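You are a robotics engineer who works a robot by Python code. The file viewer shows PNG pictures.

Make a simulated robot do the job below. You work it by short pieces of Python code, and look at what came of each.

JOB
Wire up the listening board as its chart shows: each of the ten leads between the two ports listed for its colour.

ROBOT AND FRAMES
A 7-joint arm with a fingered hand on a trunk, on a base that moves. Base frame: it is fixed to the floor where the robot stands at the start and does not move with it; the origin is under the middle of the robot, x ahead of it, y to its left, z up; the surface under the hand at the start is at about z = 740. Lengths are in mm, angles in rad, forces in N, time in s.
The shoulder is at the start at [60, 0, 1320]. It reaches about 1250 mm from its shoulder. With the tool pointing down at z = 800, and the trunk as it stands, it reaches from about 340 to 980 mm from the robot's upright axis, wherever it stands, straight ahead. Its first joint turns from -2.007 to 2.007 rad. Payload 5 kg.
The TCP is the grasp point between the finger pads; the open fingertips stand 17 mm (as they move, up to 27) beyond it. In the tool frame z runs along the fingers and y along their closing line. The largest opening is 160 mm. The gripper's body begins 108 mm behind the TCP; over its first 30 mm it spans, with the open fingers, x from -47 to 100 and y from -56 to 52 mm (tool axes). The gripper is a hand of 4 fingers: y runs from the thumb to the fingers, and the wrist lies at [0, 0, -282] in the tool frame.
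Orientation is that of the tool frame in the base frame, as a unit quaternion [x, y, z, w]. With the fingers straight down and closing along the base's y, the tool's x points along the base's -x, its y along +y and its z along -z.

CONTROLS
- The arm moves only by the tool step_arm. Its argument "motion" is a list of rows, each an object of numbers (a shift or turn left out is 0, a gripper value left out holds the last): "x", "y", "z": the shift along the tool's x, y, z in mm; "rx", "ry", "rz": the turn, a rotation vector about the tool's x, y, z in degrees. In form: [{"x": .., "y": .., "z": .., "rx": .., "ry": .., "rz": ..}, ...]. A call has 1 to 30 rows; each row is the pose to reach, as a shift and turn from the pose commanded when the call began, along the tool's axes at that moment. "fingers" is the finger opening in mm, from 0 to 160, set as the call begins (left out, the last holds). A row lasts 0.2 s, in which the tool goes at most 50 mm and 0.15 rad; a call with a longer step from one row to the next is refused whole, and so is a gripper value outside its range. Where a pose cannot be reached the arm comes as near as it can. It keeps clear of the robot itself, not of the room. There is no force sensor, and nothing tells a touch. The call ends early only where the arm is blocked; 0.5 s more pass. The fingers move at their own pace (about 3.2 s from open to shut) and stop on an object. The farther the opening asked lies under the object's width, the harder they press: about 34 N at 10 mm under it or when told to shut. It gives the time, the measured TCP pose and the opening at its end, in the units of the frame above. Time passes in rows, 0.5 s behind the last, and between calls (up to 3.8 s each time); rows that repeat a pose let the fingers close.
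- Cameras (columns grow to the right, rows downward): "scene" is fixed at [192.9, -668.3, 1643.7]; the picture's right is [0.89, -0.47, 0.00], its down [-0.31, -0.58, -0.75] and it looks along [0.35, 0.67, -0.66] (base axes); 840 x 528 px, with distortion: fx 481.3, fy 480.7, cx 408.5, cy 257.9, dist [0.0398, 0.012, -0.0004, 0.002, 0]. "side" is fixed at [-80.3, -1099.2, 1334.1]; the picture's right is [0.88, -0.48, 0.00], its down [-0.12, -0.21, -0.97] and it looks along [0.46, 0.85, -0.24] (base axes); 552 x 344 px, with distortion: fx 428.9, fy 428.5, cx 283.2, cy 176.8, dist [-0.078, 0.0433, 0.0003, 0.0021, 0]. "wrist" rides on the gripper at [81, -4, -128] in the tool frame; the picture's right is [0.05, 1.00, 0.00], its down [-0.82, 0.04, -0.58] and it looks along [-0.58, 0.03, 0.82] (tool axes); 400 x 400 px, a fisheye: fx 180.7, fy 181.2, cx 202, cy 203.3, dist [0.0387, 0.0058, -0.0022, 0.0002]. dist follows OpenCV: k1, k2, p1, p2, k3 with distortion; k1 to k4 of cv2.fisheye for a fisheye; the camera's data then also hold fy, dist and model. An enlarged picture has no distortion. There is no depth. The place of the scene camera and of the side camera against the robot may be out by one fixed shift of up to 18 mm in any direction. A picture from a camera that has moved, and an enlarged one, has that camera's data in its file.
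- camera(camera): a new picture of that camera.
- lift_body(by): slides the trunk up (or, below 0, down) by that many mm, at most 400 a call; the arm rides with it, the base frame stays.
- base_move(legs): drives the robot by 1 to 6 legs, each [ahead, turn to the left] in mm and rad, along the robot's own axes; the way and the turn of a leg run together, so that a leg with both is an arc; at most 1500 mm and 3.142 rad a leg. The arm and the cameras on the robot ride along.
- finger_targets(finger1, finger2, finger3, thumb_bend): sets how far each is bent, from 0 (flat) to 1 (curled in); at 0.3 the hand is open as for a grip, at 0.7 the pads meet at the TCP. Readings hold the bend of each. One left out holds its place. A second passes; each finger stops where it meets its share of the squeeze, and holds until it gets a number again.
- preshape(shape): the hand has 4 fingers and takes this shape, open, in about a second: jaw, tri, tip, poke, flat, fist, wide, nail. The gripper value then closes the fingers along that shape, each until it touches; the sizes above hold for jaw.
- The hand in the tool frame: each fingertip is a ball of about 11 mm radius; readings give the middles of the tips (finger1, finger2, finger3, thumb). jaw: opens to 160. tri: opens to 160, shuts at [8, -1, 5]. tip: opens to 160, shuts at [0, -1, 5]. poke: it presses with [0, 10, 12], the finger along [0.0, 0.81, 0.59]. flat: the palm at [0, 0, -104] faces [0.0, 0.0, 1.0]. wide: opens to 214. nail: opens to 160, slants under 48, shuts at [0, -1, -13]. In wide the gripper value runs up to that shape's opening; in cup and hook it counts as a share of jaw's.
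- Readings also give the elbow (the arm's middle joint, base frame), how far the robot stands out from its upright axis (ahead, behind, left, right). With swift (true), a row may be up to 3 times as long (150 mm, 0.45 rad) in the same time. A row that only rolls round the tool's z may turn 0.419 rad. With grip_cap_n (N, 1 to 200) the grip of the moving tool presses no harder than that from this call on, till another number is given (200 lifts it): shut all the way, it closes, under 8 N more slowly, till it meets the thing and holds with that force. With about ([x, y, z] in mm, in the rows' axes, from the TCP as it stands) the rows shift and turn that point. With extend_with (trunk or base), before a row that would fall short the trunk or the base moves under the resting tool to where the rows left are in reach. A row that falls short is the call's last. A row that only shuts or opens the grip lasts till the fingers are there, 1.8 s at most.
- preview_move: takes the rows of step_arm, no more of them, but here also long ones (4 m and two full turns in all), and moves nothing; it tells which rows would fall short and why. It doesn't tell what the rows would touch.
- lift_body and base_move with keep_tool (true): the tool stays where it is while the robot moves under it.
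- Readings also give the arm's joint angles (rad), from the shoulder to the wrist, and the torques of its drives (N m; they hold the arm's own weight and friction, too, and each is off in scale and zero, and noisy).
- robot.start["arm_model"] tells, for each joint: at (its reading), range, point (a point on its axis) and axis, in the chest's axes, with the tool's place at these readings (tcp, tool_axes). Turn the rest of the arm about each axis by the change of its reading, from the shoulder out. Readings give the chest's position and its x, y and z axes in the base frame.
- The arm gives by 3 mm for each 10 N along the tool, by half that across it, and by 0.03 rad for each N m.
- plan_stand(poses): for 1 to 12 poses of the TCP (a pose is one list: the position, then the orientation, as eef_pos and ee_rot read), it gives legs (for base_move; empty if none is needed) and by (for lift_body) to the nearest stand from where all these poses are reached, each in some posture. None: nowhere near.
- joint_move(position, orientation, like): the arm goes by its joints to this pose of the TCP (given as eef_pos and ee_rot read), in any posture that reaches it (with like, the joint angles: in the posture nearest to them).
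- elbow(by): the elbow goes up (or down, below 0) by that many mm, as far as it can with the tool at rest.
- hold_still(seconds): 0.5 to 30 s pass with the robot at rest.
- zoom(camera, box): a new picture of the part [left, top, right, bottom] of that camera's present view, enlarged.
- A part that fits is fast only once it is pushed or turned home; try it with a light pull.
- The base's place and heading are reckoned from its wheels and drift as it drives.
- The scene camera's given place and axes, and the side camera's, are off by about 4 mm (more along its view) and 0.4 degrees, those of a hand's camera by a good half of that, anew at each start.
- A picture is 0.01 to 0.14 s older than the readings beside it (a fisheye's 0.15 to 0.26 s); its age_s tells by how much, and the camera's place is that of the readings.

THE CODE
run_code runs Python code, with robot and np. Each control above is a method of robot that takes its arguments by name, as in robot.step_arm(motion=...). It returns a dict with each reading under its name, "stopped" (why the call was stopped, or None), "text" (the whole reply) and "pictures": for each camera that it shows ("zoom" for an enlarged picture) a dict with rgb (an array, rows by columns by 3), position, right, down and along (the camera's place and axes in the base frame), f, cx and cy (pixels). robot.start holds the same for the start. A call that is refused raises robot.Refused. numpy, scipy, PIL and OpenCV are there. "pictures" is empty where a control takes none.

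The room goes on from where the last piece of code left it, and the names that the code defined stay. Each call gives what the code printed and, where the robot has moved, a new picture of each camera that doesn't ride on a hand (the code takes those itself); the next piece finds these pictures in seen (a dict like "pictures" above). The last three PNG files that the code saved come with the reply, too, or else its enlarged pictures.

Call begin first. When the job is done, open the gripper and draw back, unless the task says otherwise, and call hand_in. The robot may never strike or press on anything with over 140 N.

Request:
begin()

```text
The code runs in /workdir/runs/start0.
t: 0.0
eef_pos: [633.4, 68.4, 1348.6]
ee_rot: [0.0, 1.0, 0.0, 0.0]
finger_gap: 160.1
shape: jaw
bend: [0.3, 0.3, 0.3, 0.3]
fingertips: [[30.7, 88.9, 6.9], [0.8, 90.4, 6.8], [-30.8, 91.0, 6.5], [0.3, -91.8, 4.2]]
joint angles: [0.028, 0.215, 0.171, 1.826, -0.04, 1.105, -1.415]
joint torques: [-0.48, -25.33, 0.48, -14.38, -0.06, 0.0, 0.2]
elbow: [205.9, 3.2, 1797.8]
trunk travel left (down, up): [-675.0, 315.0]
robot x, y, heading: [-0.9, -0.4, 0.003]
stands out: [690.0, 310.0, 350.0, 350.0]
chest position: [-0.6, 0.4, 1320.4]
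chest axes: [[1.0, 0.0, -0.0001], [0.0, 1.0, -0.0001], [0.0001, 0.0001, 1.0]]
at 0 s; pictures: scene, side
```

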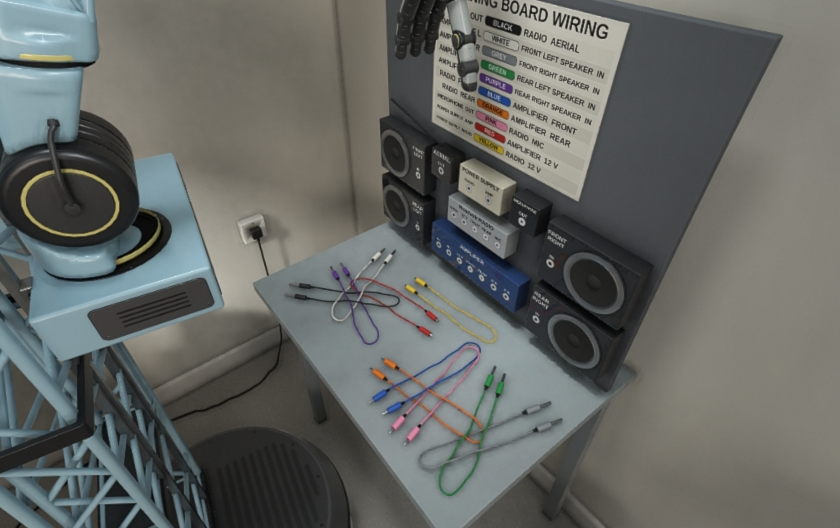

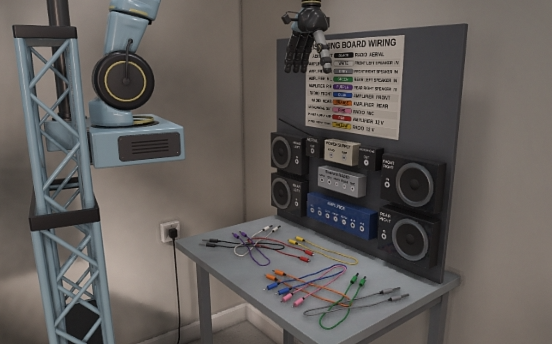

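```python
import numpy as np, cv2
from PIL import Image
print(robot.start.keys())
print(robot.start['arm_model'])
for k,v in robot.start['pictures'].items():
    print(k,{a:(b if a!='rgb' else b.shape) for a,b in v.items()})
r=robot.zoom(camera='scene',box=[420,0,650,210])
Image.fromarray(r['pictures']['zoom']['rgb']).save('z1.png')
print({a:(b if a!='rgb' else b.shape) for a,b in r['pictures']['zoom'].items()})
r=robot.zoom(camera='side',box=[295,25,415,145])
Image.fromarray(r['pictures']['zoom']['rgb']).save('z2.png')
r=robot.camera(camera='wrist')
Image.fromarray(r['pictures']['wrist']['rgb']).save('w.png')
print({a:(b if a!='rgb' else b.shape) for a,b in r['pictures']['wrist'].items()})
```

```text
dict_keys(['stopped', 'text', 't', 'eef_pos', 'ee_rot', 'finger_gap', 'shape', 'bend', 'fingertips', 'joint angles', 'joint torques', 'elbow', 'trunk travel left (down, up)', 'robot x, y, heading', 'stands out', 'chest position', 'chest axes', 'pictures', 'arm_model'])
{'at': [0.02845, 0.21555, 0.17069, 1.82492, -0.03927, 1.10427, -1.41494], 'range': [[-1.95477, 1.95477], [-0.31416, 2.70526], [-2.56563, 2.56563], [0.03491, 2.56563], [-2.86234, 2.86234], [-2.00713, 2.00713], [-3.00197, 3.00197]], 'point': [[59.9, -0.1, -99.9], [59.9, -0.1, 0.1], [91.9, -1.0, 146.4], [208.4, 3.0, 478.6], [357.9, 24.8, 450.9], [634.4, 68.5, 310.1], [634.4, 68.6, 240.1]], 'axis': [[0.0001, 0.0001, -1.0], [0.0284, 0.9996, 0.0001], [0.2137, -0.0062, 0.9769], [-0.1378, 0.9898, 0.0364], [0.8824, 0.1394, -0.4494], [-0.1554, 0.9878, 0.0013], [0.0001, 0.0013, -1.0]], 'slides': [False, False, False, False, False, False, False], 'tcp': [634.5, 68.8, 28.4], 'tool_axes': [[-1.0, -0.0002, -0.0001], [-0.0002, 1.0, 0.0013], [0.0001, 0.0013, -1.0]]}
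scene {'position': array([ 192.9, -668.3, 1643.7]), 'right': array([ 0.8853, -0.465 ,  0.    ]), 'down': array([-0.3062, -0.5829, -0.7526]), 'along': array([ 0.35  ,  0.6663, -0.6584]), 'f': 481.3, 'cx': 408.5, 'cy': 257.9, 'fy': 480.7, 'dist': array([ 0.0398,  0.012 , -0.0004,  0.002 ,  0.    ]), 'model': 'radial', 'age_s': 0.105, 'rgb': (528, 840, 3)}
wrist {'position': array([ 553.5,   64.2, 1475.6]), 'right': array([-0.0531,  0.9986,  0.001 ]), 'down': array([0.8158, 0.0429, 0.5767]), 'along': array([ 0.5759,  0.0314, -0.8169]), 'f': 180.7, 'cx': 202.0, 'cy': 203.3, 'fy': 181.2, 'dist': array([ 0.0387,  0.0058, -0.0022,  0.0002]), 'model': 'fisheye', 'age_s': 0.256, 'rgb': (400, 400, 3)}
side {'position': array([  -80.3, -1099.2,  1334.1]), 'right': array([ 0.8782, -0.4783,  0.    ]), 'down': array([-0.1155, -0.2121, -0.9704]), 'along': array([ 0.4641,  0.8522, -0.2415]), 'f': 428.9, 'cx': 283.2, 'cy': 176.8, 'fy': 428.5, 'dist': array([-0.078 ,  0.0433,  0.0003,  0.0021,  0.    ]), 'model': 'radial', 'age_s': 0.106, 'rgb': (344, 552, 3)}
{'position': array([ 192.9, -668.3, 1643.7]), 'right': array([ 0.8853, -0.465 ,  0.    ]), 'down': array([-0.3062, -0.5829, -0.7526]), 'along': array([ 0.35  ,  0.6663, -0.6584]), 'f': 1219.0, 'cx': 104.3, 'cy': 645.6, 'age_s': 0.105, 'rgb': (526, 840, 3)}
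{'position': array([ 553.5,   64.2, 1475.6]), 'right': array([-0.0531,  0.9986,  0.001 ]), 'down': array([0.8158, 0.0429, 0.5767]), 'along': array([ 0.5759,  0.0314, -0.8169]), 'f': 180.7, 'cx': 202.0, 'cy': 203.3, 'fy': 181.2, 'dist': array([ 0.0387,  0.0058, -0.0022,  0.0002]), 'model': 'fisheye', 'age_s': 0.256, 'rgb': (400, 400, 3)}
at 0 s; pictures: z1.png, z2.png, w.png
```

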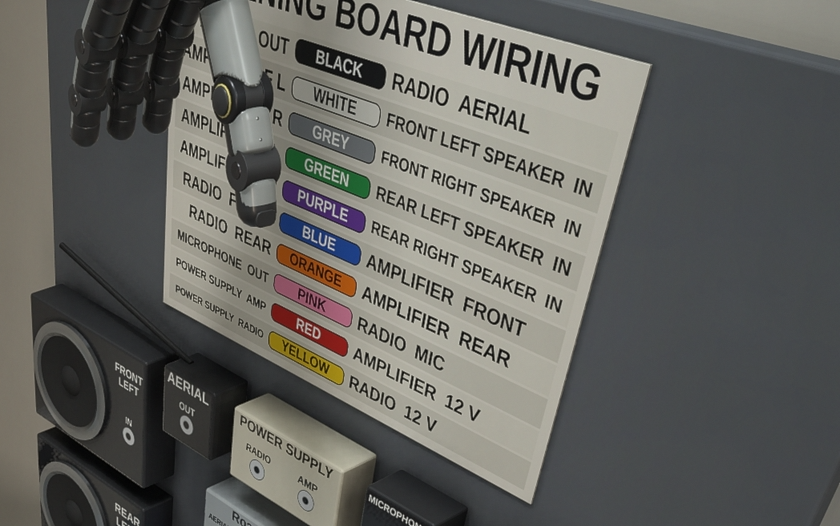

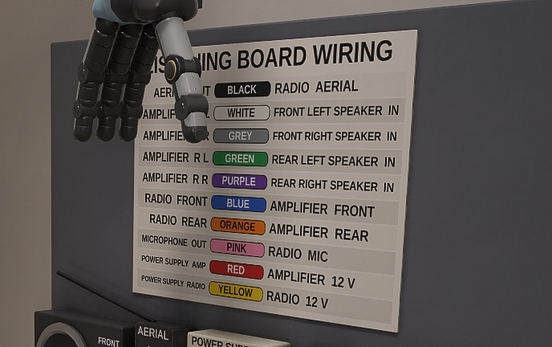

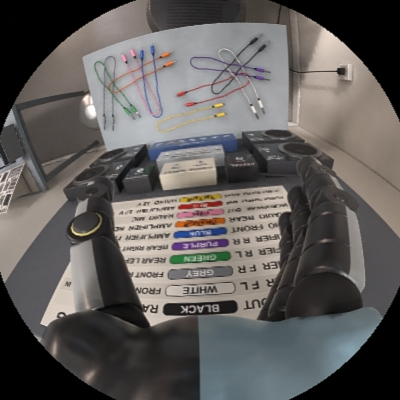

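```python
def Z(cam,box,name=None):
    r=robot.zoom(camera=cam,box=[int(b) for b in box])
    p=r['pictures']['zoom']
    if name: Image.fromarray(p['rgb']).save(name)
    return p
z1=Z('scene',[410,140,570,320],'z1.png')
z2=Z('scene',[270,235,460,355],'z2.png')
z3=Z('scene',[350,330,580,505],'z3.png')
```

```text
at 0 s; pictures: z1.png, z2.png, z3.png
```

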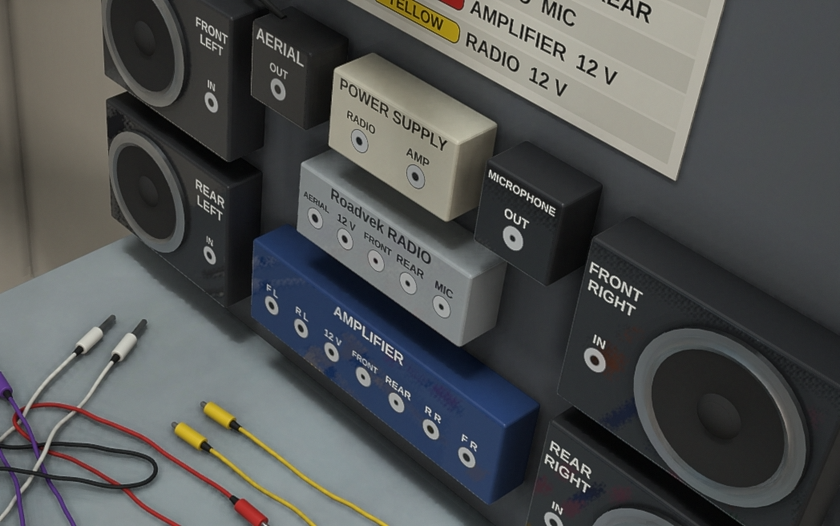

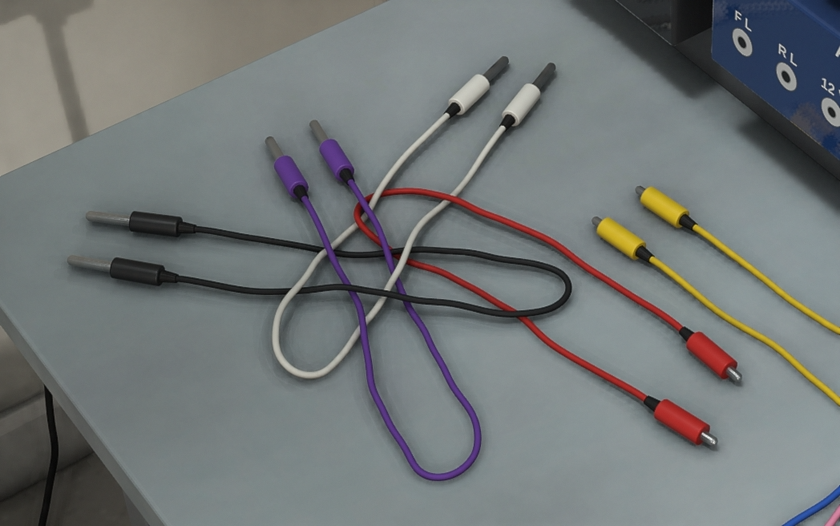

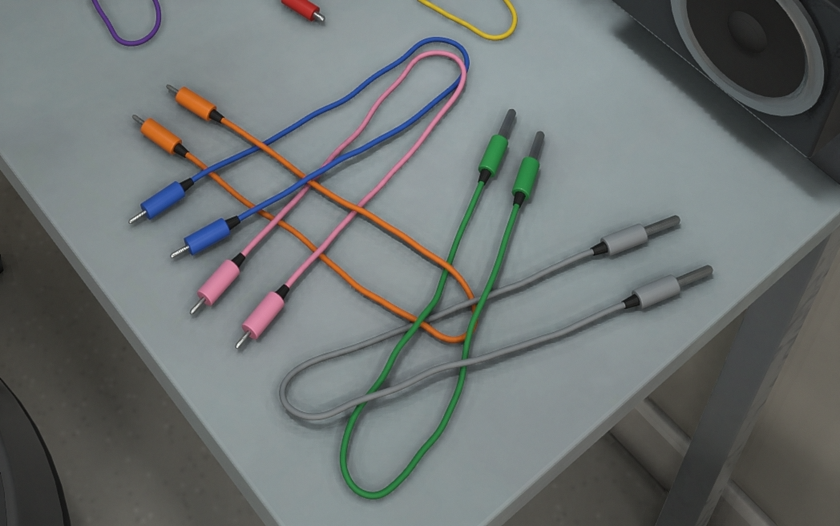

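```python
from scipy.spatial.transform import Rotation as Rot
from scipy.optimize import least_squares
import time, pickle
np.set_printoptions(precision=2,suppress=True,linewidth=150)
def axes(p): return np.array([p['right'],p['down'],p['along']],float)
def ray(p,uv):
    u,v=uv
    fy=p.get('fy',p['f'])
    K=np.array([[p['f'],0,p['cx']],[0,fy,p['cy']],[0,0,1.]])
    pt=np.array([[[u,v]]],float)
    m=p.get('model')
    if m=='fisheye':
        xd=(u-p['cx'])/p['f']; yd=(v-p['cy'])/fy
        td=np.hypot(xd,yd); th=td; k=p['dist']
        for _ in range(20): th=td/(1+k[0]*th**2+k[1]*th**4+k[2]*th**6+k[3]*th**8)
        s=np.sin(th)/max(td,1e-9)
        d=np.array([xd*s,yd*s,np.cos(th)])
    elif m=='radial':
        x=cv2.undistortPoints(pt,K,np.array(p['dist']))[0,0]; d=np.array([x[0],x[1],1])
    else:
        d=np.array([(u-p['cx'])/p['f'],(v-p['cy'])/fy,1])
    d=axes(p).T@d
    return np.array(p['position'],float),d/np.linalg.norm(d)
def proj(p,X):
    X=np.asarray(X,float); one=X.ndim==1; X=np.atleast_2d(X)
    c=(X-p['position'])@axes(p).T
    fy=p.get('fy',p['f']); m=p.get('model')
    if m=='fisheye':
        r=np.hypot(c[:,0],c[:,1]); th=np.arctan2(r,c[:,2]); k=p['dist']
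        td=th*(1+k[0]*th**2+k[1]*th**4+k[2]*th**6+k[3]*th**8)
        x=c[:,0]/np.maximum(r,1e-9)*td; y=c[:,1]/np.maximum(r,1e-9)*td
    else:
        x=c[:,0]/c[:,2]; y=c[:,1]/c[:,2]
        if m=='radial':
            k=p['dist']; r2=x*x+y*y; f=1+k[0]*r2+k[1]*r2**2+k[4]*r2**3
            x,y=x*f+2*k[2]*x*y+k[3]*(r2+2*x*x), y*f+k[2]*(r2+2*y*y)+2*k[3]*x*y
    o=np.stack([p['cx']+p['f']*x,p['cy']+fy*y],1)
    return o[0] if one else o
def onz(p,uv,z):
    o,d=ray(p,uv); return o+d*(z-o[2])/d[2]
def onx(p,uv,x):
    o,d=ray(p,uv); return o+d*(x-o[0])/d[0]
def tri(obs):
    A=np.zeros((3,3)); b=np.zeros(3); rs=[ray(p,uv) for p,uv in obs]
    for o,d in rs:
        M=np.eye(3)-np.outer(d,d); A+=M; b+=M@o
    X=np.linalg.solve(A,b)
    return X,[float(np.linalg.norm(np.cross(X-o,d))) for o,d in rs]
s1=Z('side',[285,135,400,240],'s1.png')
s2=Z('side',[190,215,320,290],'s2.png')
w0=robot.camera(camera='wrist')['pictures']['wrist']
wz=Z('wrist',[85,20,290,150],'wz.png')
print({a:(b if a!='rgb' else b.shape) for a,b in wz.items()})
```

```text
{'position': array([ 553.5,   64.2, 1475.6]), 'right': array([-0.05,  1.  ,  0.  ]), 'down': array([0.82, 0.04, 0.58]), 'along': array([ 0.58,  0.03, -0.82]), 'f': 136.2, 'cx': 291.9, 'cy': 291.9, 'age_s': 0.256, 'rgb': (400, 400, 3)}
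at 0 s; pictures: s1.png, s2.png, wz.png
```

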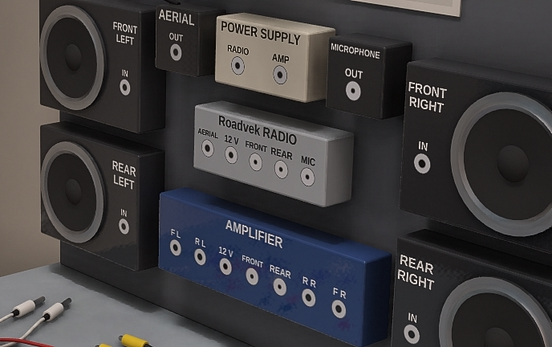

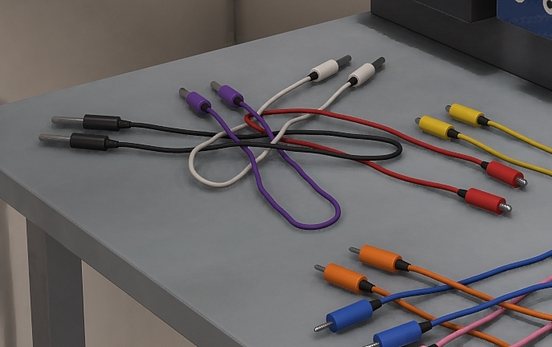

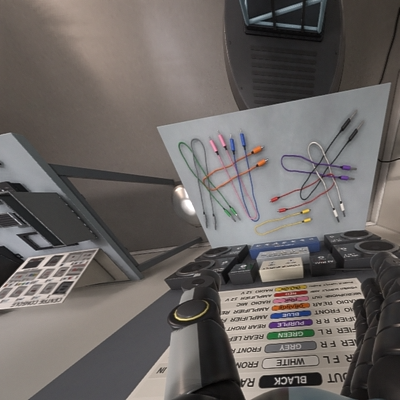

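```python
pp={'FLs':((211,102),(125,87)),'RLs':((209,254),(124,226)),'aer':((278,89),(176,52)),'psR':((359,141),(238,65)),'psA':((415,176),(280,74)),'mic':((513,237),(354,90)),
'FRs':((595,360),(423,164)),'RRs':((553,523),(412,334)),
'rAer':((315,217),(208,148)),'r12':((345,238),(231,154)),'rF':((376,260),(256,161)),'rR':((408,283),(281,169)),'rMic':((441,307),(307,176)),
'aFL':((272,305),(176,247)),'aRL':((301,328),(200,257)),'a12':((331,351),(225,266)),'aF':((363,376),(252,276)),'aR':((396,402),(280,286)),'aRR':((431,429),(309,297)),'aFR':((467,457),(339,309))}
P0={}
for k,(a,b) in pp.items():
    X,e=tri([(z1,a),(s1,b)]); P0[k]=X; print(k,X,np.round(e,1))
for n,a,b in [('blk tip',(87,216),(53,121)),('blk f',(130,222),(84,122)),('blk r',(182,227),(119,123)),('blk cab',(196,229),(131,125)),('red tip',(718,443),(511,209)),('red f',(705,434),(501,206)),('red r',(660,410),(469,197)),('white tip',(506,59),(350,58)),('w',(470,94),(325,70))]:
    X,e=tri([(z2,a),(s2,b)]); print(n,X,np.round(e,1))
```

```text
FLs [ 701.64  240.27 1007.58] [4.2 4.2]
RLs [702.09 240.7  843.68] [4.1 4.1]
aer [ 717.15  158.99 1059.21] [4. 4.]
psR [ 732.91   65.73 1059.3 ] [3.9 3.9]
psA [ 743.73    8.22 1058.95] [3.5 3.5]
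mic [ 762.03  -83.48 1057.89] [3.3 3.3]
FRs [ 776.73 -167.14 1003.68] [2.8 2.8]
RRs [ 773.84 -169.61  841.25] [2.6 2.6]
rAer [727.13 108.27 963.08] [3.9 3.9]
r12 [732.13  71.81 964.17] [3.4 3.4]
rF [738.28  36.13 964.13] [3.4 3.4]
rR [744.7    1.68 963.03] [3.1 3.1]
rMic [749.31 -34.87 964.01] [3. 3.]
aFL [717.11 151.43 841.76] [3.6 3.6]
aRL [724.56 114.14 840.01] [3.3 3.3]
a12 [731.31  75.86 840.23] [3.2 3.2]
aF [738.27  36.32 840.11] [3.1 3.1]
aR [744.58  -3.72 840.72] [3.2 3.2]
aRR [751.77 -42.86 840.3 ] [2.9 2.9]
aFR [759.4  -81.06 838.96] [2.6 2.6]
blk tip [341.67 288.41 748.17] [4.1 4.1]
blk f [362.69 269.69 749.82] [3.9 3.9]
blk r [388.04 251.28 750.3 ] [2.8 2.8]
blk cab [395.99 246.75 748.75] [3.7 3.7]
red tip [592.1  -39.93 746.17] [2.3 2.3]
red f [589.2  -30.56 745.41] [2.2 2.2]
red r [576.24  -4.06 744.95] [2.8 2.8]
white tip [631.63 306.08 746.33] [4.1 4.1]
w [594.13 281.86 749.48] [3.8 3.8]
at 0 s; pictures: none, as the robot has not moved
```

```python
S={'r':robot.start}
def upd(r):
    if 'eef_pos' in r: S['r']=r
    if r.get('stopped'): print('STOPPED:',r['stopped'])
    return r
def pose():
    r=S['r']; return np.array(r['eef_pos'],float),Rot.from_quat(r['ee_rot'])
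def mkrows(p0,R0,wps,step=40,astep=0.12):
    rows=[]; pa,Ra=p0,R0
    for pb,Rb in wps:
        pb=np.array(pb,float)
        rv=(Ra.inv()*Rb).as_rotvec()
        n=int(max(1,np.ceil(np.linalg.norm(pb-pa)/step),np.ceil(np.linalg.norm(rv)/astep)))
        for i in range(1,n+1):
            p=pa+(pb-pa)*i/n; R=Ra*Rot.from_rotvec(rv*i/n)
            rows.append((p,R))
        pa,Ra=pb,Rb
    return rows
def rel(p0,R0,p,R):
    d=R0.inv().apply(p-p0); rv=np.degrees((R0.inv()*R).as_rotvec())
    return dict(x=float(d[0]),y=float(d[1]),z=float(d[2]),rx=float(rv[0]),ry=float(rv[1]),rz=float(rv[2]))
def path(wps,step=40,astep=0.12,hold=0,**kw):
    p0,R0=pose()
    rows=mkrows(p0,R0,wps,step,astep); rows+= [rows[-1]]*hold
    r=None
    while rows:
        ch=rows[:30]; rows=rows[30:]
        r=upd(robot.step_arm(motion=[rel(p0,R0,p,R) for p,R in ch],**kw))
        p0,R0=ch[-1]
        if r.get('stopped'): print(r['text']); break
        pe,Re=pose()
        if np.linalg.norm(pe-p0)>8: print('SHORT',r['text']); break
    return r
def goto(p,R=None,**kw):
    if R is None: R=pose()[1]
    return path([(p,R)],**kw)
def shift(d,**kw):
    p,R=pose(); return goto(p+np.array(d,float),R,**kw)
def prev(wps):
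    p0,R0=pose()
    return robot.preview_move(motion=[rel(p0,R0,np.array(p,float),R) for p,R in wps])['text']
def st():
    r=S['r']; print('t',r['t'],'p',r['eef_pos'],'gap',r['finger_gap'],'bend',r['bend'],'tips',r['fingertips'],'q',r['joint angles'],'elbow',r['elbow'])
RD=Rot.from_quat([0,1,0,0])
def Rh(yaw,tilt,roll=0):
    # yaw: heading of -x_tool (deg); tilt: fingers swing toward that heading
    return Rot.from_euler('z',yaw,degrees=True)*Rot.from_euler('x',roll,degrees=True)*Rot.from_euler('y',-tilt,degrees=True)*RD
print(Rh(0,30).as_matrix())
print(prev([([560,50,1300],RD),([520,0,950],RD)]))
r=path([([560,50,1300],RD),([520,0,950],RD)])
print(r['text']); print(r['pictures'].keys())
```

```text
[[-0.87  0.    0.5 ]
 [ 0.    1.    0.  ]
 [-0.5   0.   -0.87]]
every row is in reach
fingertips at the last pose, as now bent (base frame): [[491.0, 91.0, 943.0], [521.0, 91.0, 943.0], [551.0, 91.0, 943.0], [521.0, -91.0, 945.0]]
t: 2.9
eef_pos: [520.6, -2.1, 947.9]
ee_rot: [0.0, 1.0, 0.0, -0.001]
finger_gap: 160.1
shape: jaw
bend: [0.3, 0.3, 0.3, 0.3]
fingertips: [[30.4, 89.4, 5.6], [0.7, 89.9, 6.5], [-30.1, 89.9, 5.5], [0.3, -91.8, 4.2]]
joint angles: [0.051, 0.684, 0.047, 2.309, -0.185, 0.154, -1.4]
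joint torques: [-1.5, -30.32, -0.24, -2.98, -0.02, -0.1, 0.22]
elbow: [406.8, -12.5, 1682.6]
joints allow a turn about the tool's z of: [5.76, -2.618]
trunk travel left (down, up): [-675.0, 315.0]
robot x, y, heading: [-0.9, -0.4, 0.003]
stands out: [574.0, 310.0, 350.0, 350.0]
chest position: [-1.0, 0.4, 1320.5]
chest axes: [[1.0, 0.0, 0.0003], [0.0, 1.0, -0.0001], [-0.0003, 0.0001, 1.0]]
dict_keys([])
at 3 s; pictures: scene, side
```

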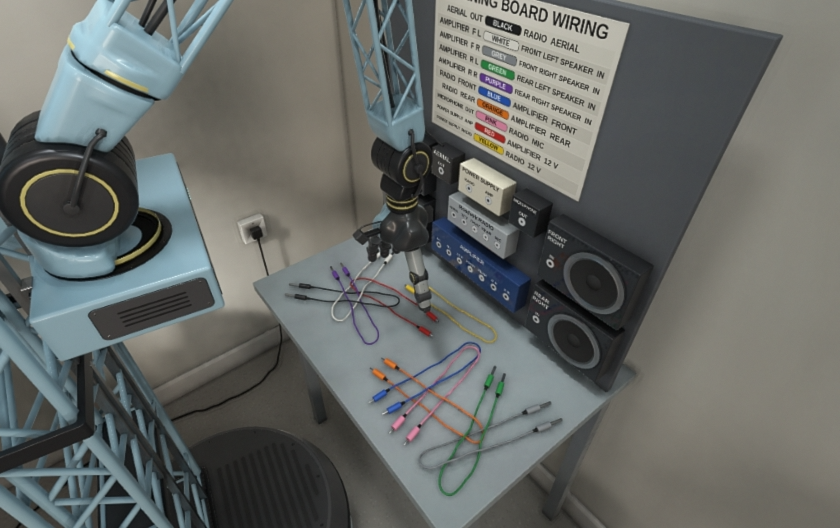

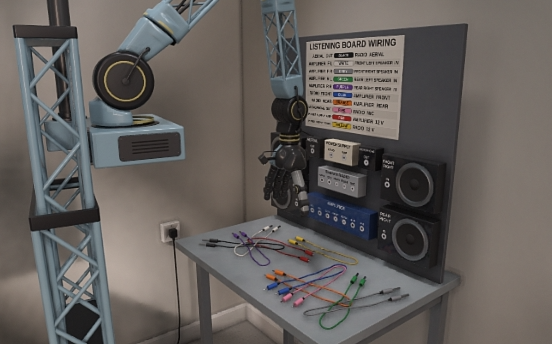

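```python
Z('scene',[425,0,635,205],'z1.png')
def W(name=None,up=2):
    p=robot.camera(camera='wrist')['pictures']['wrist']
    if name: Image.fromarray(cv2.resize(p['rgb'],None,fx=up,fy=up,interpolation=cv2.INTER_CUBIC)).save(name)
    return p
def grip(g,n=1,**kw):
    return upd(robot.step_arm(motion=[{}]*n,fingers=g,**kw))
def mosaic(ims,name,cols=2,h=None):
    if h: ims=[cv2.resize(i,(int(i.shape[1]*h/i.shape[0]),h),interpolation=cv2.INTER_CUBIC) for i in ims]
    H=max(i.shape[0] for i in ims); Wd=max(i.shape[1] for i in ims)
    rows=(len(ims)+cols-1)//cols
    M=np.zeros((rows*H,cols*Wd,3),np.uint8)
    for k,i in enumerate(ims): M[k//cols*H:k//cols*H+i.shape[0],k%cols*Wd:k%cols*Wd+i.shape[1]]=i
    Image.fromarray(M).save(name)
ims=[];ws=[]
for sh in ['tip','nail','tri']:
    upd(robot.preshape(shape=sh)); print(sh); st()
    for g in [30,14]:
        grip(g,3); grip(g,1); st()
    ims.append(Z('side',[245,135,325,225])['rgb']); ws.append(W()['rgb'])
mosaic(ims,'a.png',2); mosaic(ws,'b.png',3)
```

```text
tip
t 3.8 p [520.6, -2.1, 948.2] gap 160.1 bend [0.02, 0.3, 0.02, 0.25] tips [[30.3, 123.9, -14.7], [0.7, 89.9, 6.5], [-30.0, 123.8, -13.2], [0.3, -93.0, 4.2]] q [0.049, 0.682, 0.047, 2.311, -0.185, 0.152, -1.4] elbow [406.8, -12.5, 1682.6]
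t 7.4 p [520.6, -2.2, 948.2] gap 30.8 bend [0.01, 0.63, 0.01, 0.62] tips [[29.8, 124.7, -15.2], [-0.4, 25.2, 5.8], [-30.1, 125.3, -15.3], [1.0, -27.5, 4.3]] q [0.047, 0.682, 0.045, 2.311, -0.185, 0.152, -1.4] elbow [406.8, -12.5, 1682.6]
t 9.7 p [520.6, -2.1, 948.2] gap 13.4 bend [0.02, 0.67, 0.02, 0.67] tips [[29.9, 125.8, -14.6], [0.5, 17.0, 6.0], [-29.9, 123.7, -15.3], [-0.3, -20.3, 3.8]] q [0.047, 0.682, 0.045, 2.311, -0.185, 0.152, -1.4] elbow [406.8, -12.5, 1682.6]
nail
t 10.6 p [520.6, -2.2, 948.2] gap 159.8 bend [0.02, 0.31, 0.02, 0.31] tips [[29.9, 125.8, -14.6], [0.5, 89.2, 7.2], [-29.9, 123.7, -15.3], [-0.2, -87.7, 6.1]] q [0.047, 0.682, 0.045, 2.311, -0.185, 0.152, -1.4] elbow [406.8, -12.5, 1682.6]
t 14.3 p [520.6, -2.1, 948.2] gap 30.8 bend [0.01, 0.68, 0.01, 0.53] tips [[30.4, 123.3, -14.5], [-0.1, 24.8, -12.1], [-30.3, 126.2, -14.3], [0.5, -28.2, -13.9]] q [0.047, 0.682, 0.045, 2.311, -0.185, 0.152, -1.4] elbow [406.8, -12.5, 1682.6]
t 16.1 p [520.7, -2.2, 948.2] gap 13.7 bend [0.02, 0.72, 0.01, 0.57] tips [[30.9, 125.0, -13.8], [-0.2, 17.2, -12.7], [-29.7, 124.9, -15.4], [-0.1, -20.1, -13.9]] q [0.047, 0.682, 0.045, 2.311, -0.185, 0.152, -1.4] elbow [406.8, -12.5, 1682.6]
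tri
t 17.0 p [520.6, -2.2, 948.2] gap 159.4 bend [0.29, 0.31, 0.01, 0.32] tips [[30.4, 90.9, 5.2], [0.1, 87.8, 7.7], [-29.7, 124.9, -15.4], [-0.4, -88.5, 5.2]] q [0.047, 0.682, 0.045, 2.311, -0.185, 0.152, -1.4] elbow [406.8, -12.5, 1682.6]
t 20.6 p [520.6, -2.1, 948.2] gap 31.7 bend [0.63, 0.63, 0.01, 0.62] tips [[29.9, 25.9, 5.8], [0.4, 25.1, 6.0], [-29.7, 124.9, -15.4], [-0.2, -27.9, 4.9]] q [0.047, 0.682, 0.045, 2.311, -0.185, 0.152, -1.4] elbow [406.8, -12.5, 1682.6]
t 22.5 p [520.6, -2.2, 948.2] gap 14.5 bend [0.67, 0.67, 0.01, 0.66] tips [[30.0, 16.6, 6.8], [-0.4, 17.0, 5.5], [-29.7, 124.9, -15.4], [-0.2, -20.1, 3.9]] q [0.047, 0.682, 0.045, 2.311, -0.185, 0.152, -1.4] elbow [406.8, -12.5, 1682.6]
at 23 s; pictures: scene, side, z1.png, a.png, b.png
```

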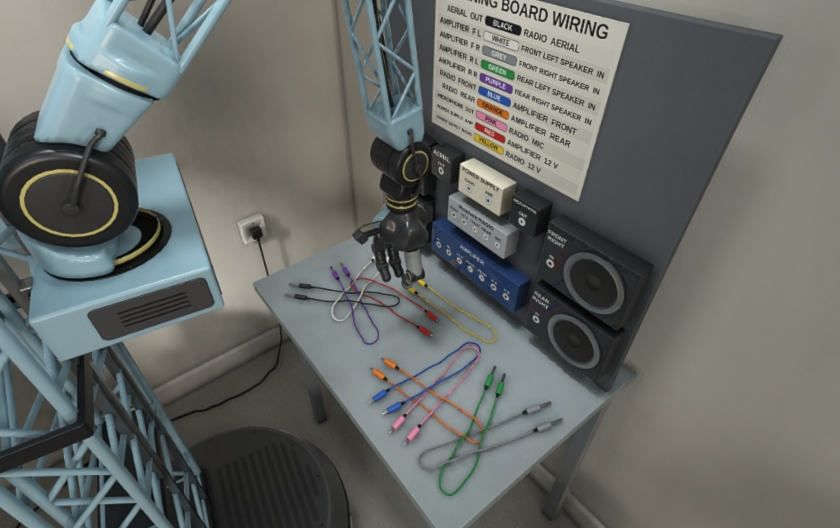

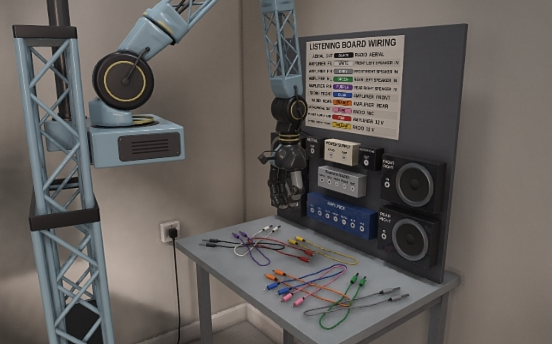

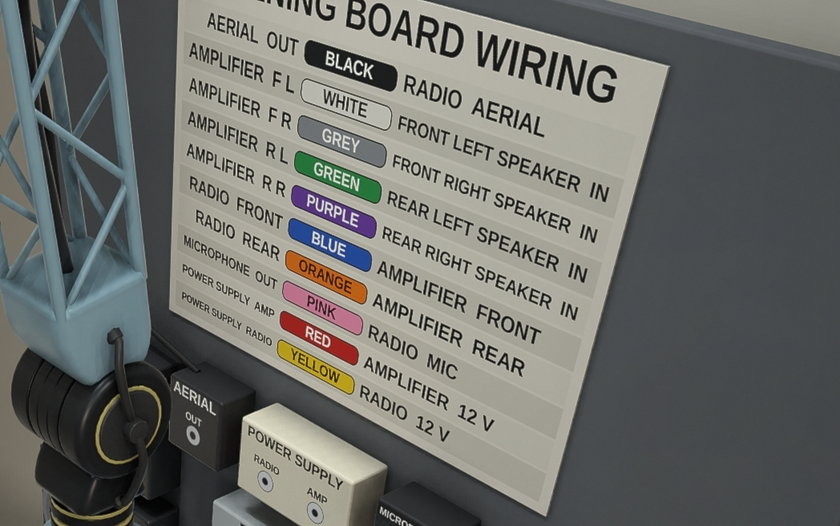

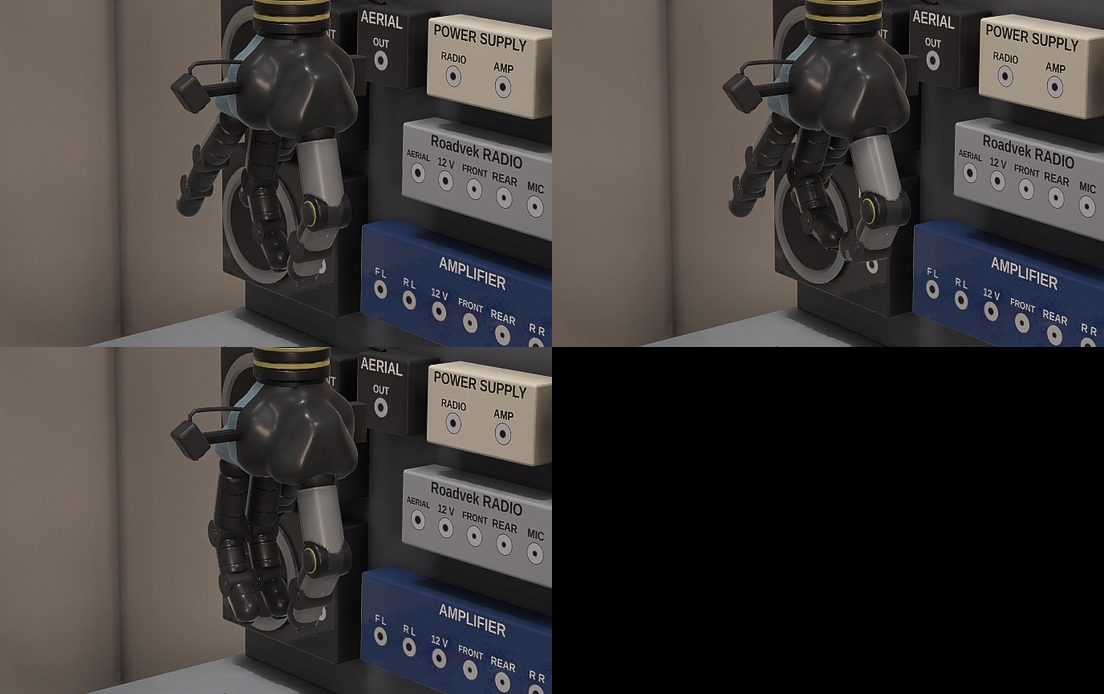

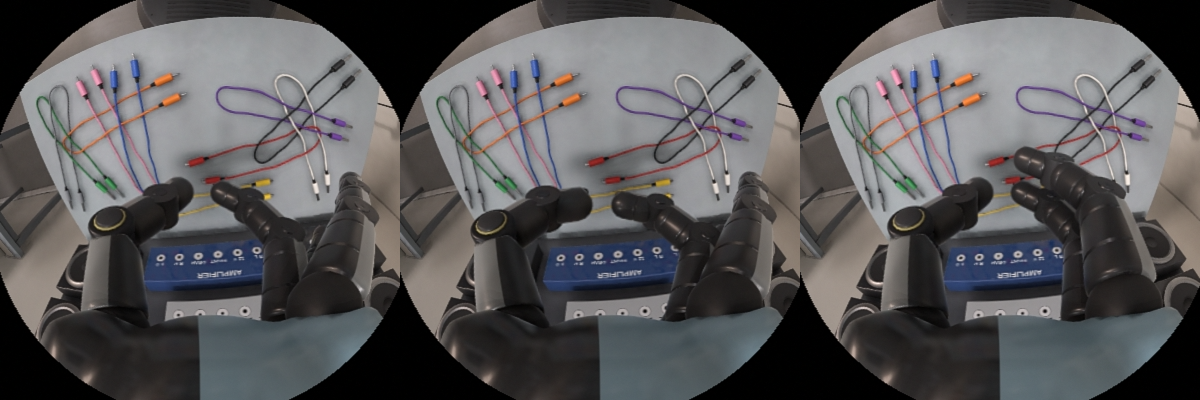

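```python
ims=[]
for sh in ['tip','nail']:
    upd(robot.preshape(shape=sh)); grip(14,1); grip(14,3); grip(14,1); st()
    p=Z('wrist',[145,145,265,265]); print({a:(b if a!='rgb' else b.shape) for a,b in p.items()})
    ims.append(p['rgb'])
    ims.append(Z('side',[270,180,310,215])['rgb'])
mosaic(ims,'a.png',2,h=500)
p=Z('wrist',[70,50,200,130],'b.png'); print({a:(b if a!='rgb' else b.shape) for a,b in p.items()})
p=Z('wrist',[190,140,250,200],'c.png'); print({a:(b if a!='rgb' else b.shape) for a,b in p.items()})
```

```text
t 28.0 p [520.7, -2.1, 948.2] gap 13.0 bend [0.05, 0.67, 0.01, 0.67] tips [[30.2, 119.1, -9.9], [0.0, 16.9, 6.6], [-29.7, 124.9, -15.4], [0.6, -20.2, 4.1]] q [0.047, 0.682, 0.045, 2.311, -0.185, 0.152, -1.4] elbow [406.8, -12.5, 1682.6]
{'position': array([ 438.1,   -7.3, 1076.5]), 'right': array([-0.05,  1.  ,  0.  ]), 'down': array([0.82, 0.04, 0.58]), 'along': array([ 0.58,  0.03, -0.82]), 'f': 561.5, 'cx': 189.1, 'cy': 193.8, 'age_s': 0.239, 'rgb': (400, 400, 3)}
t 34.3 p [520.7, -2.1, 948.2] gap 13.5 bend [0.01, 0.72, 0.03, 0.57] tips [[29.6, 125.0, -15.4], [-0.6, 16.6, -12.3], [-29.0, 123.7, -13.6], [-0.2, -20.4, -14.3]] q [0.047, 0.682, 0.045, 2.311, -0.185, 0.152, -1.4] elbow [406.8, -12.5, 1682.6]
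{'position': array([ 438.1,   -7.3, 1076.5]), 'right': array([-0.05,  1.  ,  0.  ]), 'down': array([0.82, 0.04, 0.58]), 'along': array([ 0.58,  0.03, -0.82]), 'f': 561.5, 'cx': 189.1, 'cy': 193.8, 'age_s': 0.24, 'rgb': (400, 400, 3)}
{'position': array([ 438.1,   -7.3, 1076.5]), 'right': array([-0.05,  1.  ,  0.  ]), 'down': array([0.82, 0.04, 0.58]), 'along': array([ 0.58,  0.03, -0.82]), 'f': 341.4, 'cx': 403.7, 'cy': 506.2, 'age_s': 0.24, 'rgb': (400, 400, 3)}
{'position': array([ 438.1,   -7.3, 1076.5]), 'right': array([-0.05,  1.  ,  0.  ]), 'down': array([0.82, 0.04, 0.58]), 'along': array([ 0.58,  0.03, -0.82]), 'f': 1134.8, 'cx': 79.2, 'cy': 420.4, 'age_s': 0.24, 'rgb': (400, 400, 3)}
at 34 s; pictures: scene, side, a.png, b.png, c.png
```

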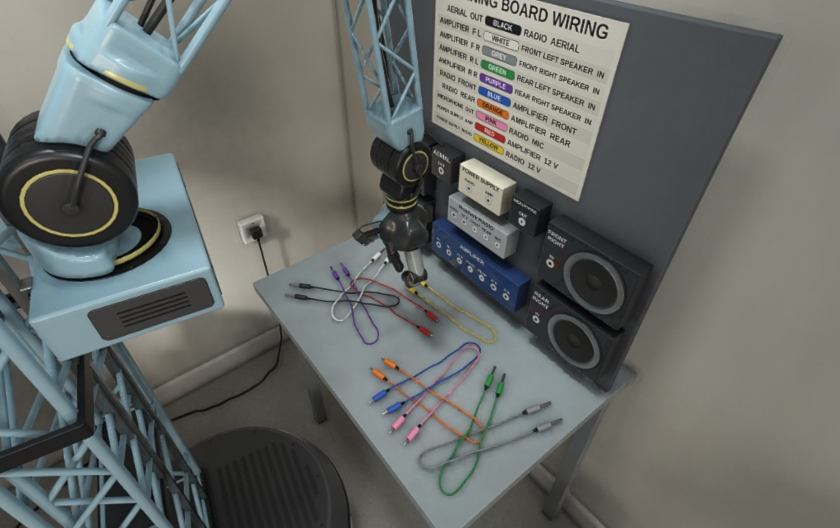

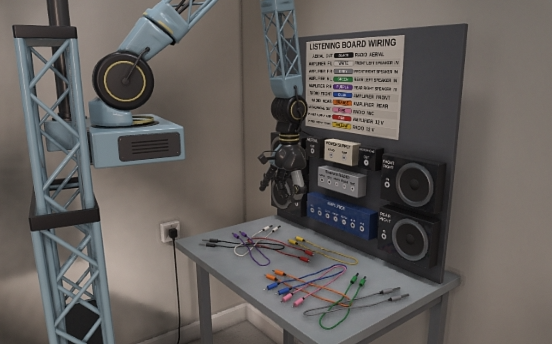

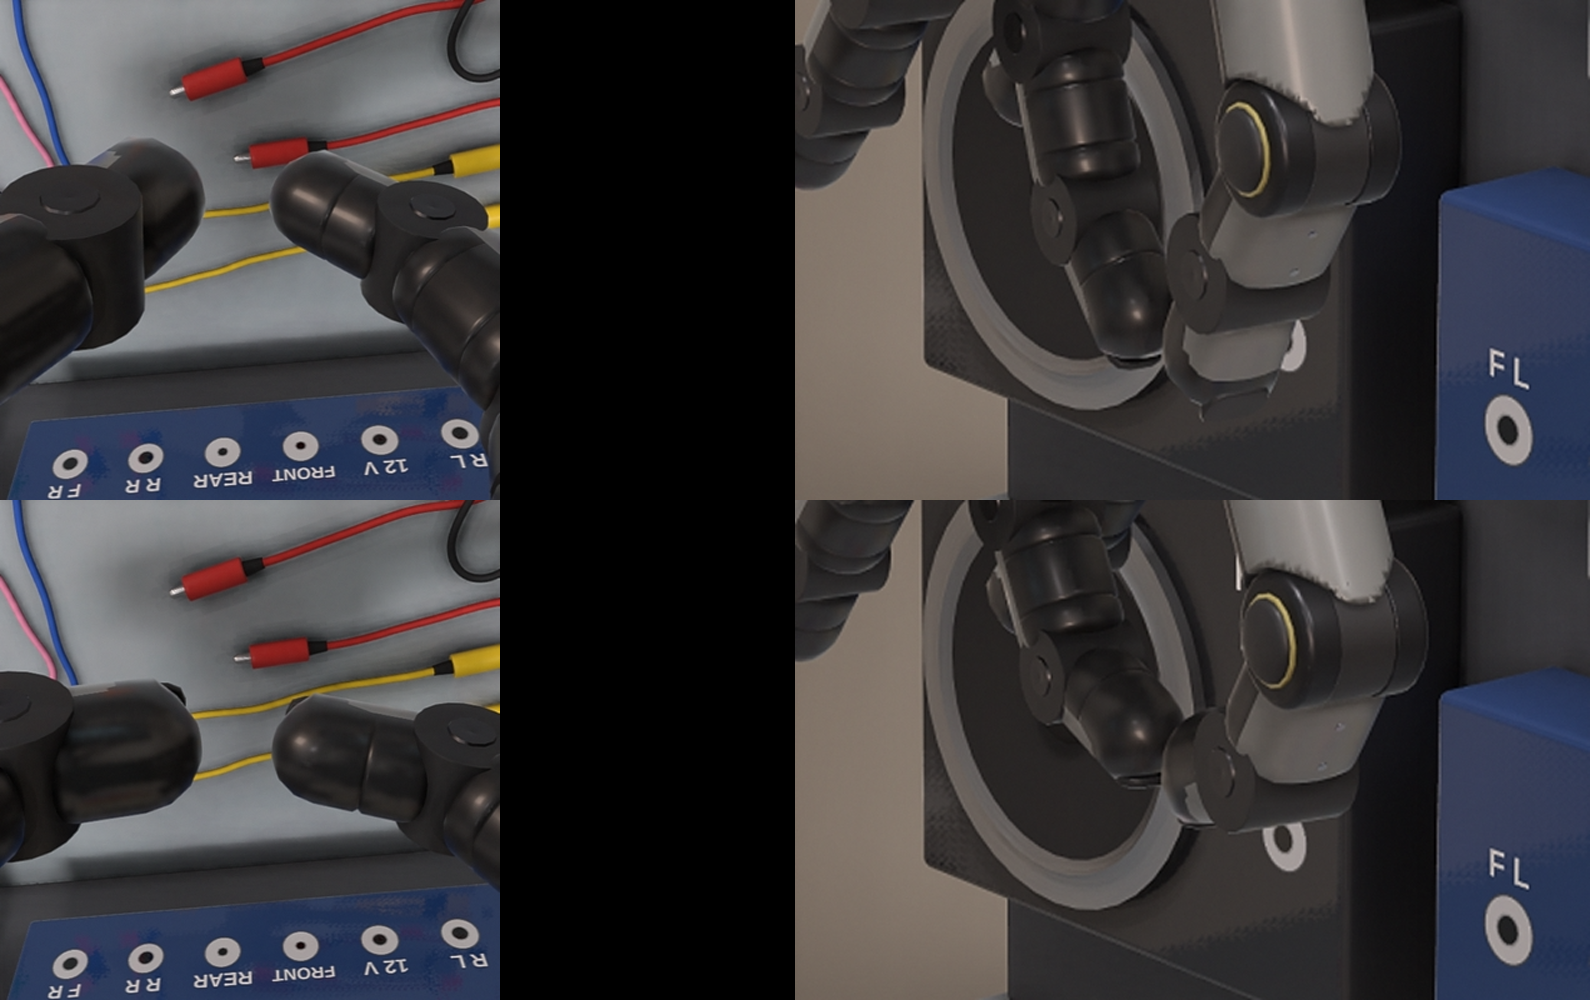

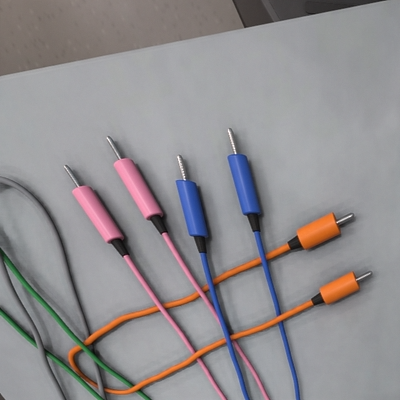

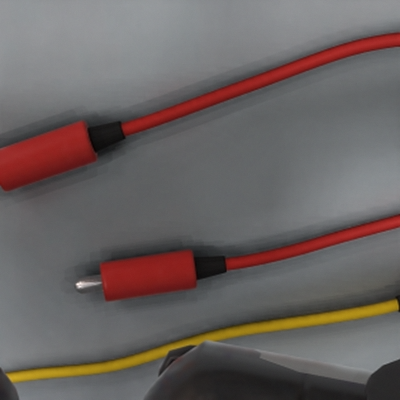

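```python
def FT(**kw):
    return upd(robot.finger_targets(**kw))
upd(robot.preshape(shape='tip')); grip(30,1); grip(30,3); st()
ims=[]
for kw in [dict(finger3=1.0),dict(finger3=1.0),dict(finger3=1.0),dict(finger1=1.0),dict(finger1=1.0),dict(finger1=1.0)]:
    r=FT(**kw); st()
    if len(ims)==0 and r['bend'][2]>0.9: ims+= [Z('side',[245,135,325,225])['rgb'],W()['rgb']]
ims+= [Z('side',[245,135,325,225])['rgb'],W()['rgb']]
mosaic(ims,'a.png',2,h=500)
print(r['text'])
```

```text
t 39.2 p [520.6, -2.2, 948.2] gap 30.9 bend [0.01, 0.63, 0.01, 0.62] tips [[30.8, 123.0, -13.8], [-0.1, 25.1, 6.5], [-30.4, 124.9, -14.6], [0.1, -28.2, 4.1]] q [0.047, 0.682, 0.045, 2.311, -0.185, 0.152, -1.4] elbow [406.8, -12.5, 1682.6]
t 40.5 p [520.6, -2.2, 948.2] gap 141.6 bend [0.01, 0.63, 0.4, 0.62] tips [[30.8, 123.0, -13.8], [-0.1, 25.1, 6.5], [-30.0, 68.0, 13.3], [0.1, -28.2, 4.1]] q [0.047, 0.682, 0.045, 2.311, -0.185, 0.152, -1.4] elbow [406.8, -12.5, 1682.6]
t 41.8 p [520.6, -2.2, 948.2] gap 141.6 bend [0.01, 0.63, 0.72, 0.62] tips [[30.8, 123.0, -13.8], [-0.1, 25.1, 6.5], [-29.9, 5.3, 4.7], [0.1, -28.2, 4.1]] q [0.047, 0.682, 0.045, 2.311, -0.185, 0.152, -1.4] elbow [406.8, -12.5, 1682.6]
t 43.1 p [520.6, -2.2, 948.2] gap 141.8 bend [0.01, 0.63, 0.88, 0.62] tips [[30.8, 123.0, -13.8], [-0.1, 25.1, 6.5], [-30.3, -24.4, -23.5], [0.1, -28.2, 4.1]] q [0.047, 0.682, 0.045, 2.311, -0.185, 0.152, -1.4] elbow [406.8, -12.5, 1682.6]
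t 44.4 p [520.7, -2.2, 948.2] gap 86.3 bend [0.4, 0.63, 0.98, 0.62] tips [[30.4, 67.5, 15.0], [-0.1, 25.1, 6.5], [-30.2, -26.4, -47.3], [0.1, -28.2, 4.1]] q [0.047, 0.682, 0.045, 2.311, -0.185, 0.152, -1.4] elbow [406.8, -12.5, 1682.6]
t 45.7 p [520.7, -2.2, 948.2] gap 31.6 bend [0.7, 0.63, 1.0, 0.62] tips [[29.7, 7.5, 8.9], [-0.1, 25.1, 6.5], [-30.2, -24.8, -51.9], [0.1, -28.2, 4.1]] q [0.047, 0.682, 0.045, 2.311, -0.185, 0.152, -1.4] elbow [406.8, -12.5, 1682.6]
t 47.0 p [520.7, -2.2, 948.2] gap 20.8 bend [0.83, 0.63, 1.0, 0.62] tips [[30.2, -19.9, -11.9], [-0.1, 25.1, 6.5], [-30.2, -24.8, -51.9], [0.1, -28.2, 4.1]] q [0.047, 0.682, 0.045, 2.311, -0.185, 0.152, -1.4] elbow [406.8, -12.5, 1682.6]
t: 47.0
eef_pos: [520.7, -2.2, 948.2]
ee_rot: [0.0, 1.0, 0.0, 0.0]
finger_gap: 20.8
shape: fingers
bend: [0.83, 0.63, 1.0, 0.62]
fingertips: [[30.2, -19.9, -11.9], [-0.1, 25.1, 6.5], [-30.2, -24.8, -51.9], [0.1, -28.2, 4.1]]
joint angles: [0.047, 0.682, 0.045, 2.311, -0.185, 0.152, -1.4]
joint torques: [-0.79, -31.51, -0.37, -2.89, -0.14, 0.01, 0.22]
elbow: [406.8, -12.5, 1682.6]
trunk travel left (down, up): [-675.0, 315.0]
robot x, y, heading: [-0.9, -0.4, 0.003]
stands out: [574.0, 310.0, 350.0, 350.0]
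chest position: [-0.6, 0.4, 1320.4]
chest axes: [[1.0, 0.0, -0.0001], [0.0, 1.0, -0.0001], [0.0001, 0.0001, 1.0]]
at 47 s; pictures: scene, side, a.png
```

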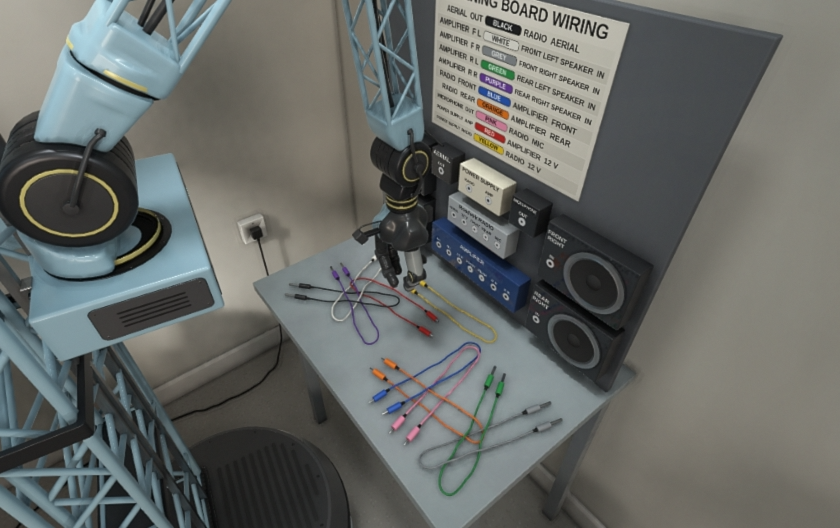

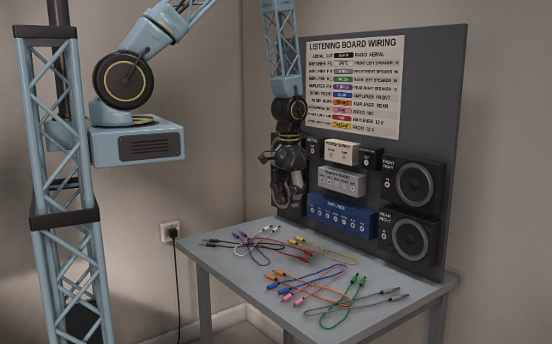

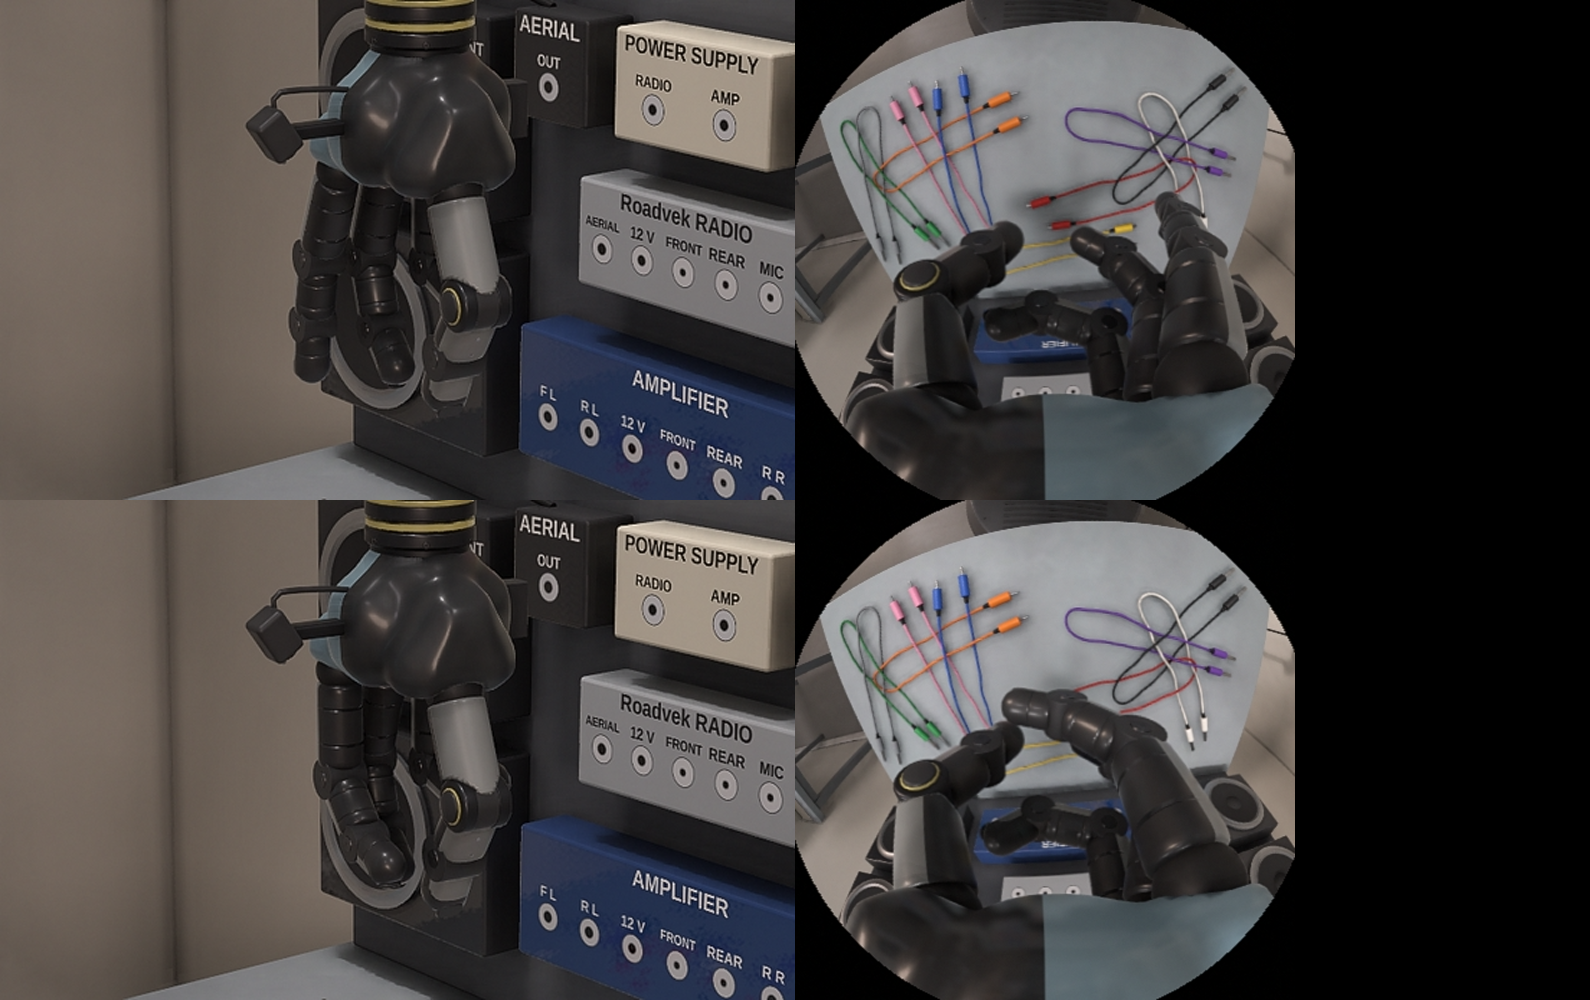

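```python
upd(robot.preshape(shape='jaw')); grip(160,5)
A=np.array(list(P0.values())); c=A.mean(0); _,_,Vt=np.linalg.svd(A-c); N=Vt[2]*np.sign(Vt[2][0]); print(N,np.degrees(np.arctan2(N[1],N[0])))
YAW=10.3
wp=[([590,0,930],Rh(YAW,50))]
print(prev(wp)); r=path(wp); st()
w=W('a.png')
def camtool(p):
    pe,Re=pose(); return Re.inv().apply(p['position']-pe),(Re.inv().as_matrix()@axes(p).T).T
print(camtool(w))
print(proj(w,A))
```

```text
[ 0.98  0.18 -0.01] 10.153138057201975
every row is in reach
fingertips at the last pose, as now bent (base frame): [[561.0, 89.0, 904.0], [580.0, 93.0, 927.0], [598.0, 96.0, 951.0], [610.0, -88.0, 929.0]]
t 51.2 p [590.3, 4.3, 930.9] gap 160.0 bend [0.3, 0.3, 0.3, 0.3] tips [[30.3, 89.8, 7.1], [0.5, 90.3, 6.7], [-29.9, 90.3, 6.1], [0.0, -93.3, 4.0]] q [0.042, 0.986, -0.063, 2.512, -0.243, -1.223, -1.613] elbow [499.1, -22.9, 1559.4]
(array([  83.78,   -5.98, -128.78]), array([[ 0.05,  1.  ,  0.  ],
       [-0.82,  0.04, -0.58],
       [-0.58,  0.03,  0.82]]))
[[309.35 251.75]
 [308.96 168.  ]
 [268.88 280.93]
 [217.75 282.7 ]
 [183.83 281.46]
 [131.97 276.06]
 [ 90.7  241.81]
 [ 96.6  156.08]
 [244.72 228.26]
 [223.93 228.43]
 [202.57 227.7 ]
 [181.75 226.14]
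 [159.96 225.64]
 [268.56 162.02]
 [248.94 159.38]
 [227.94 157.81]
 [205.46 156.36]
 [182.48 155.56]
 [160.34 154.86]
 [139.76 154.22]]
at 51 s; pictures: scene, side, a.png
```

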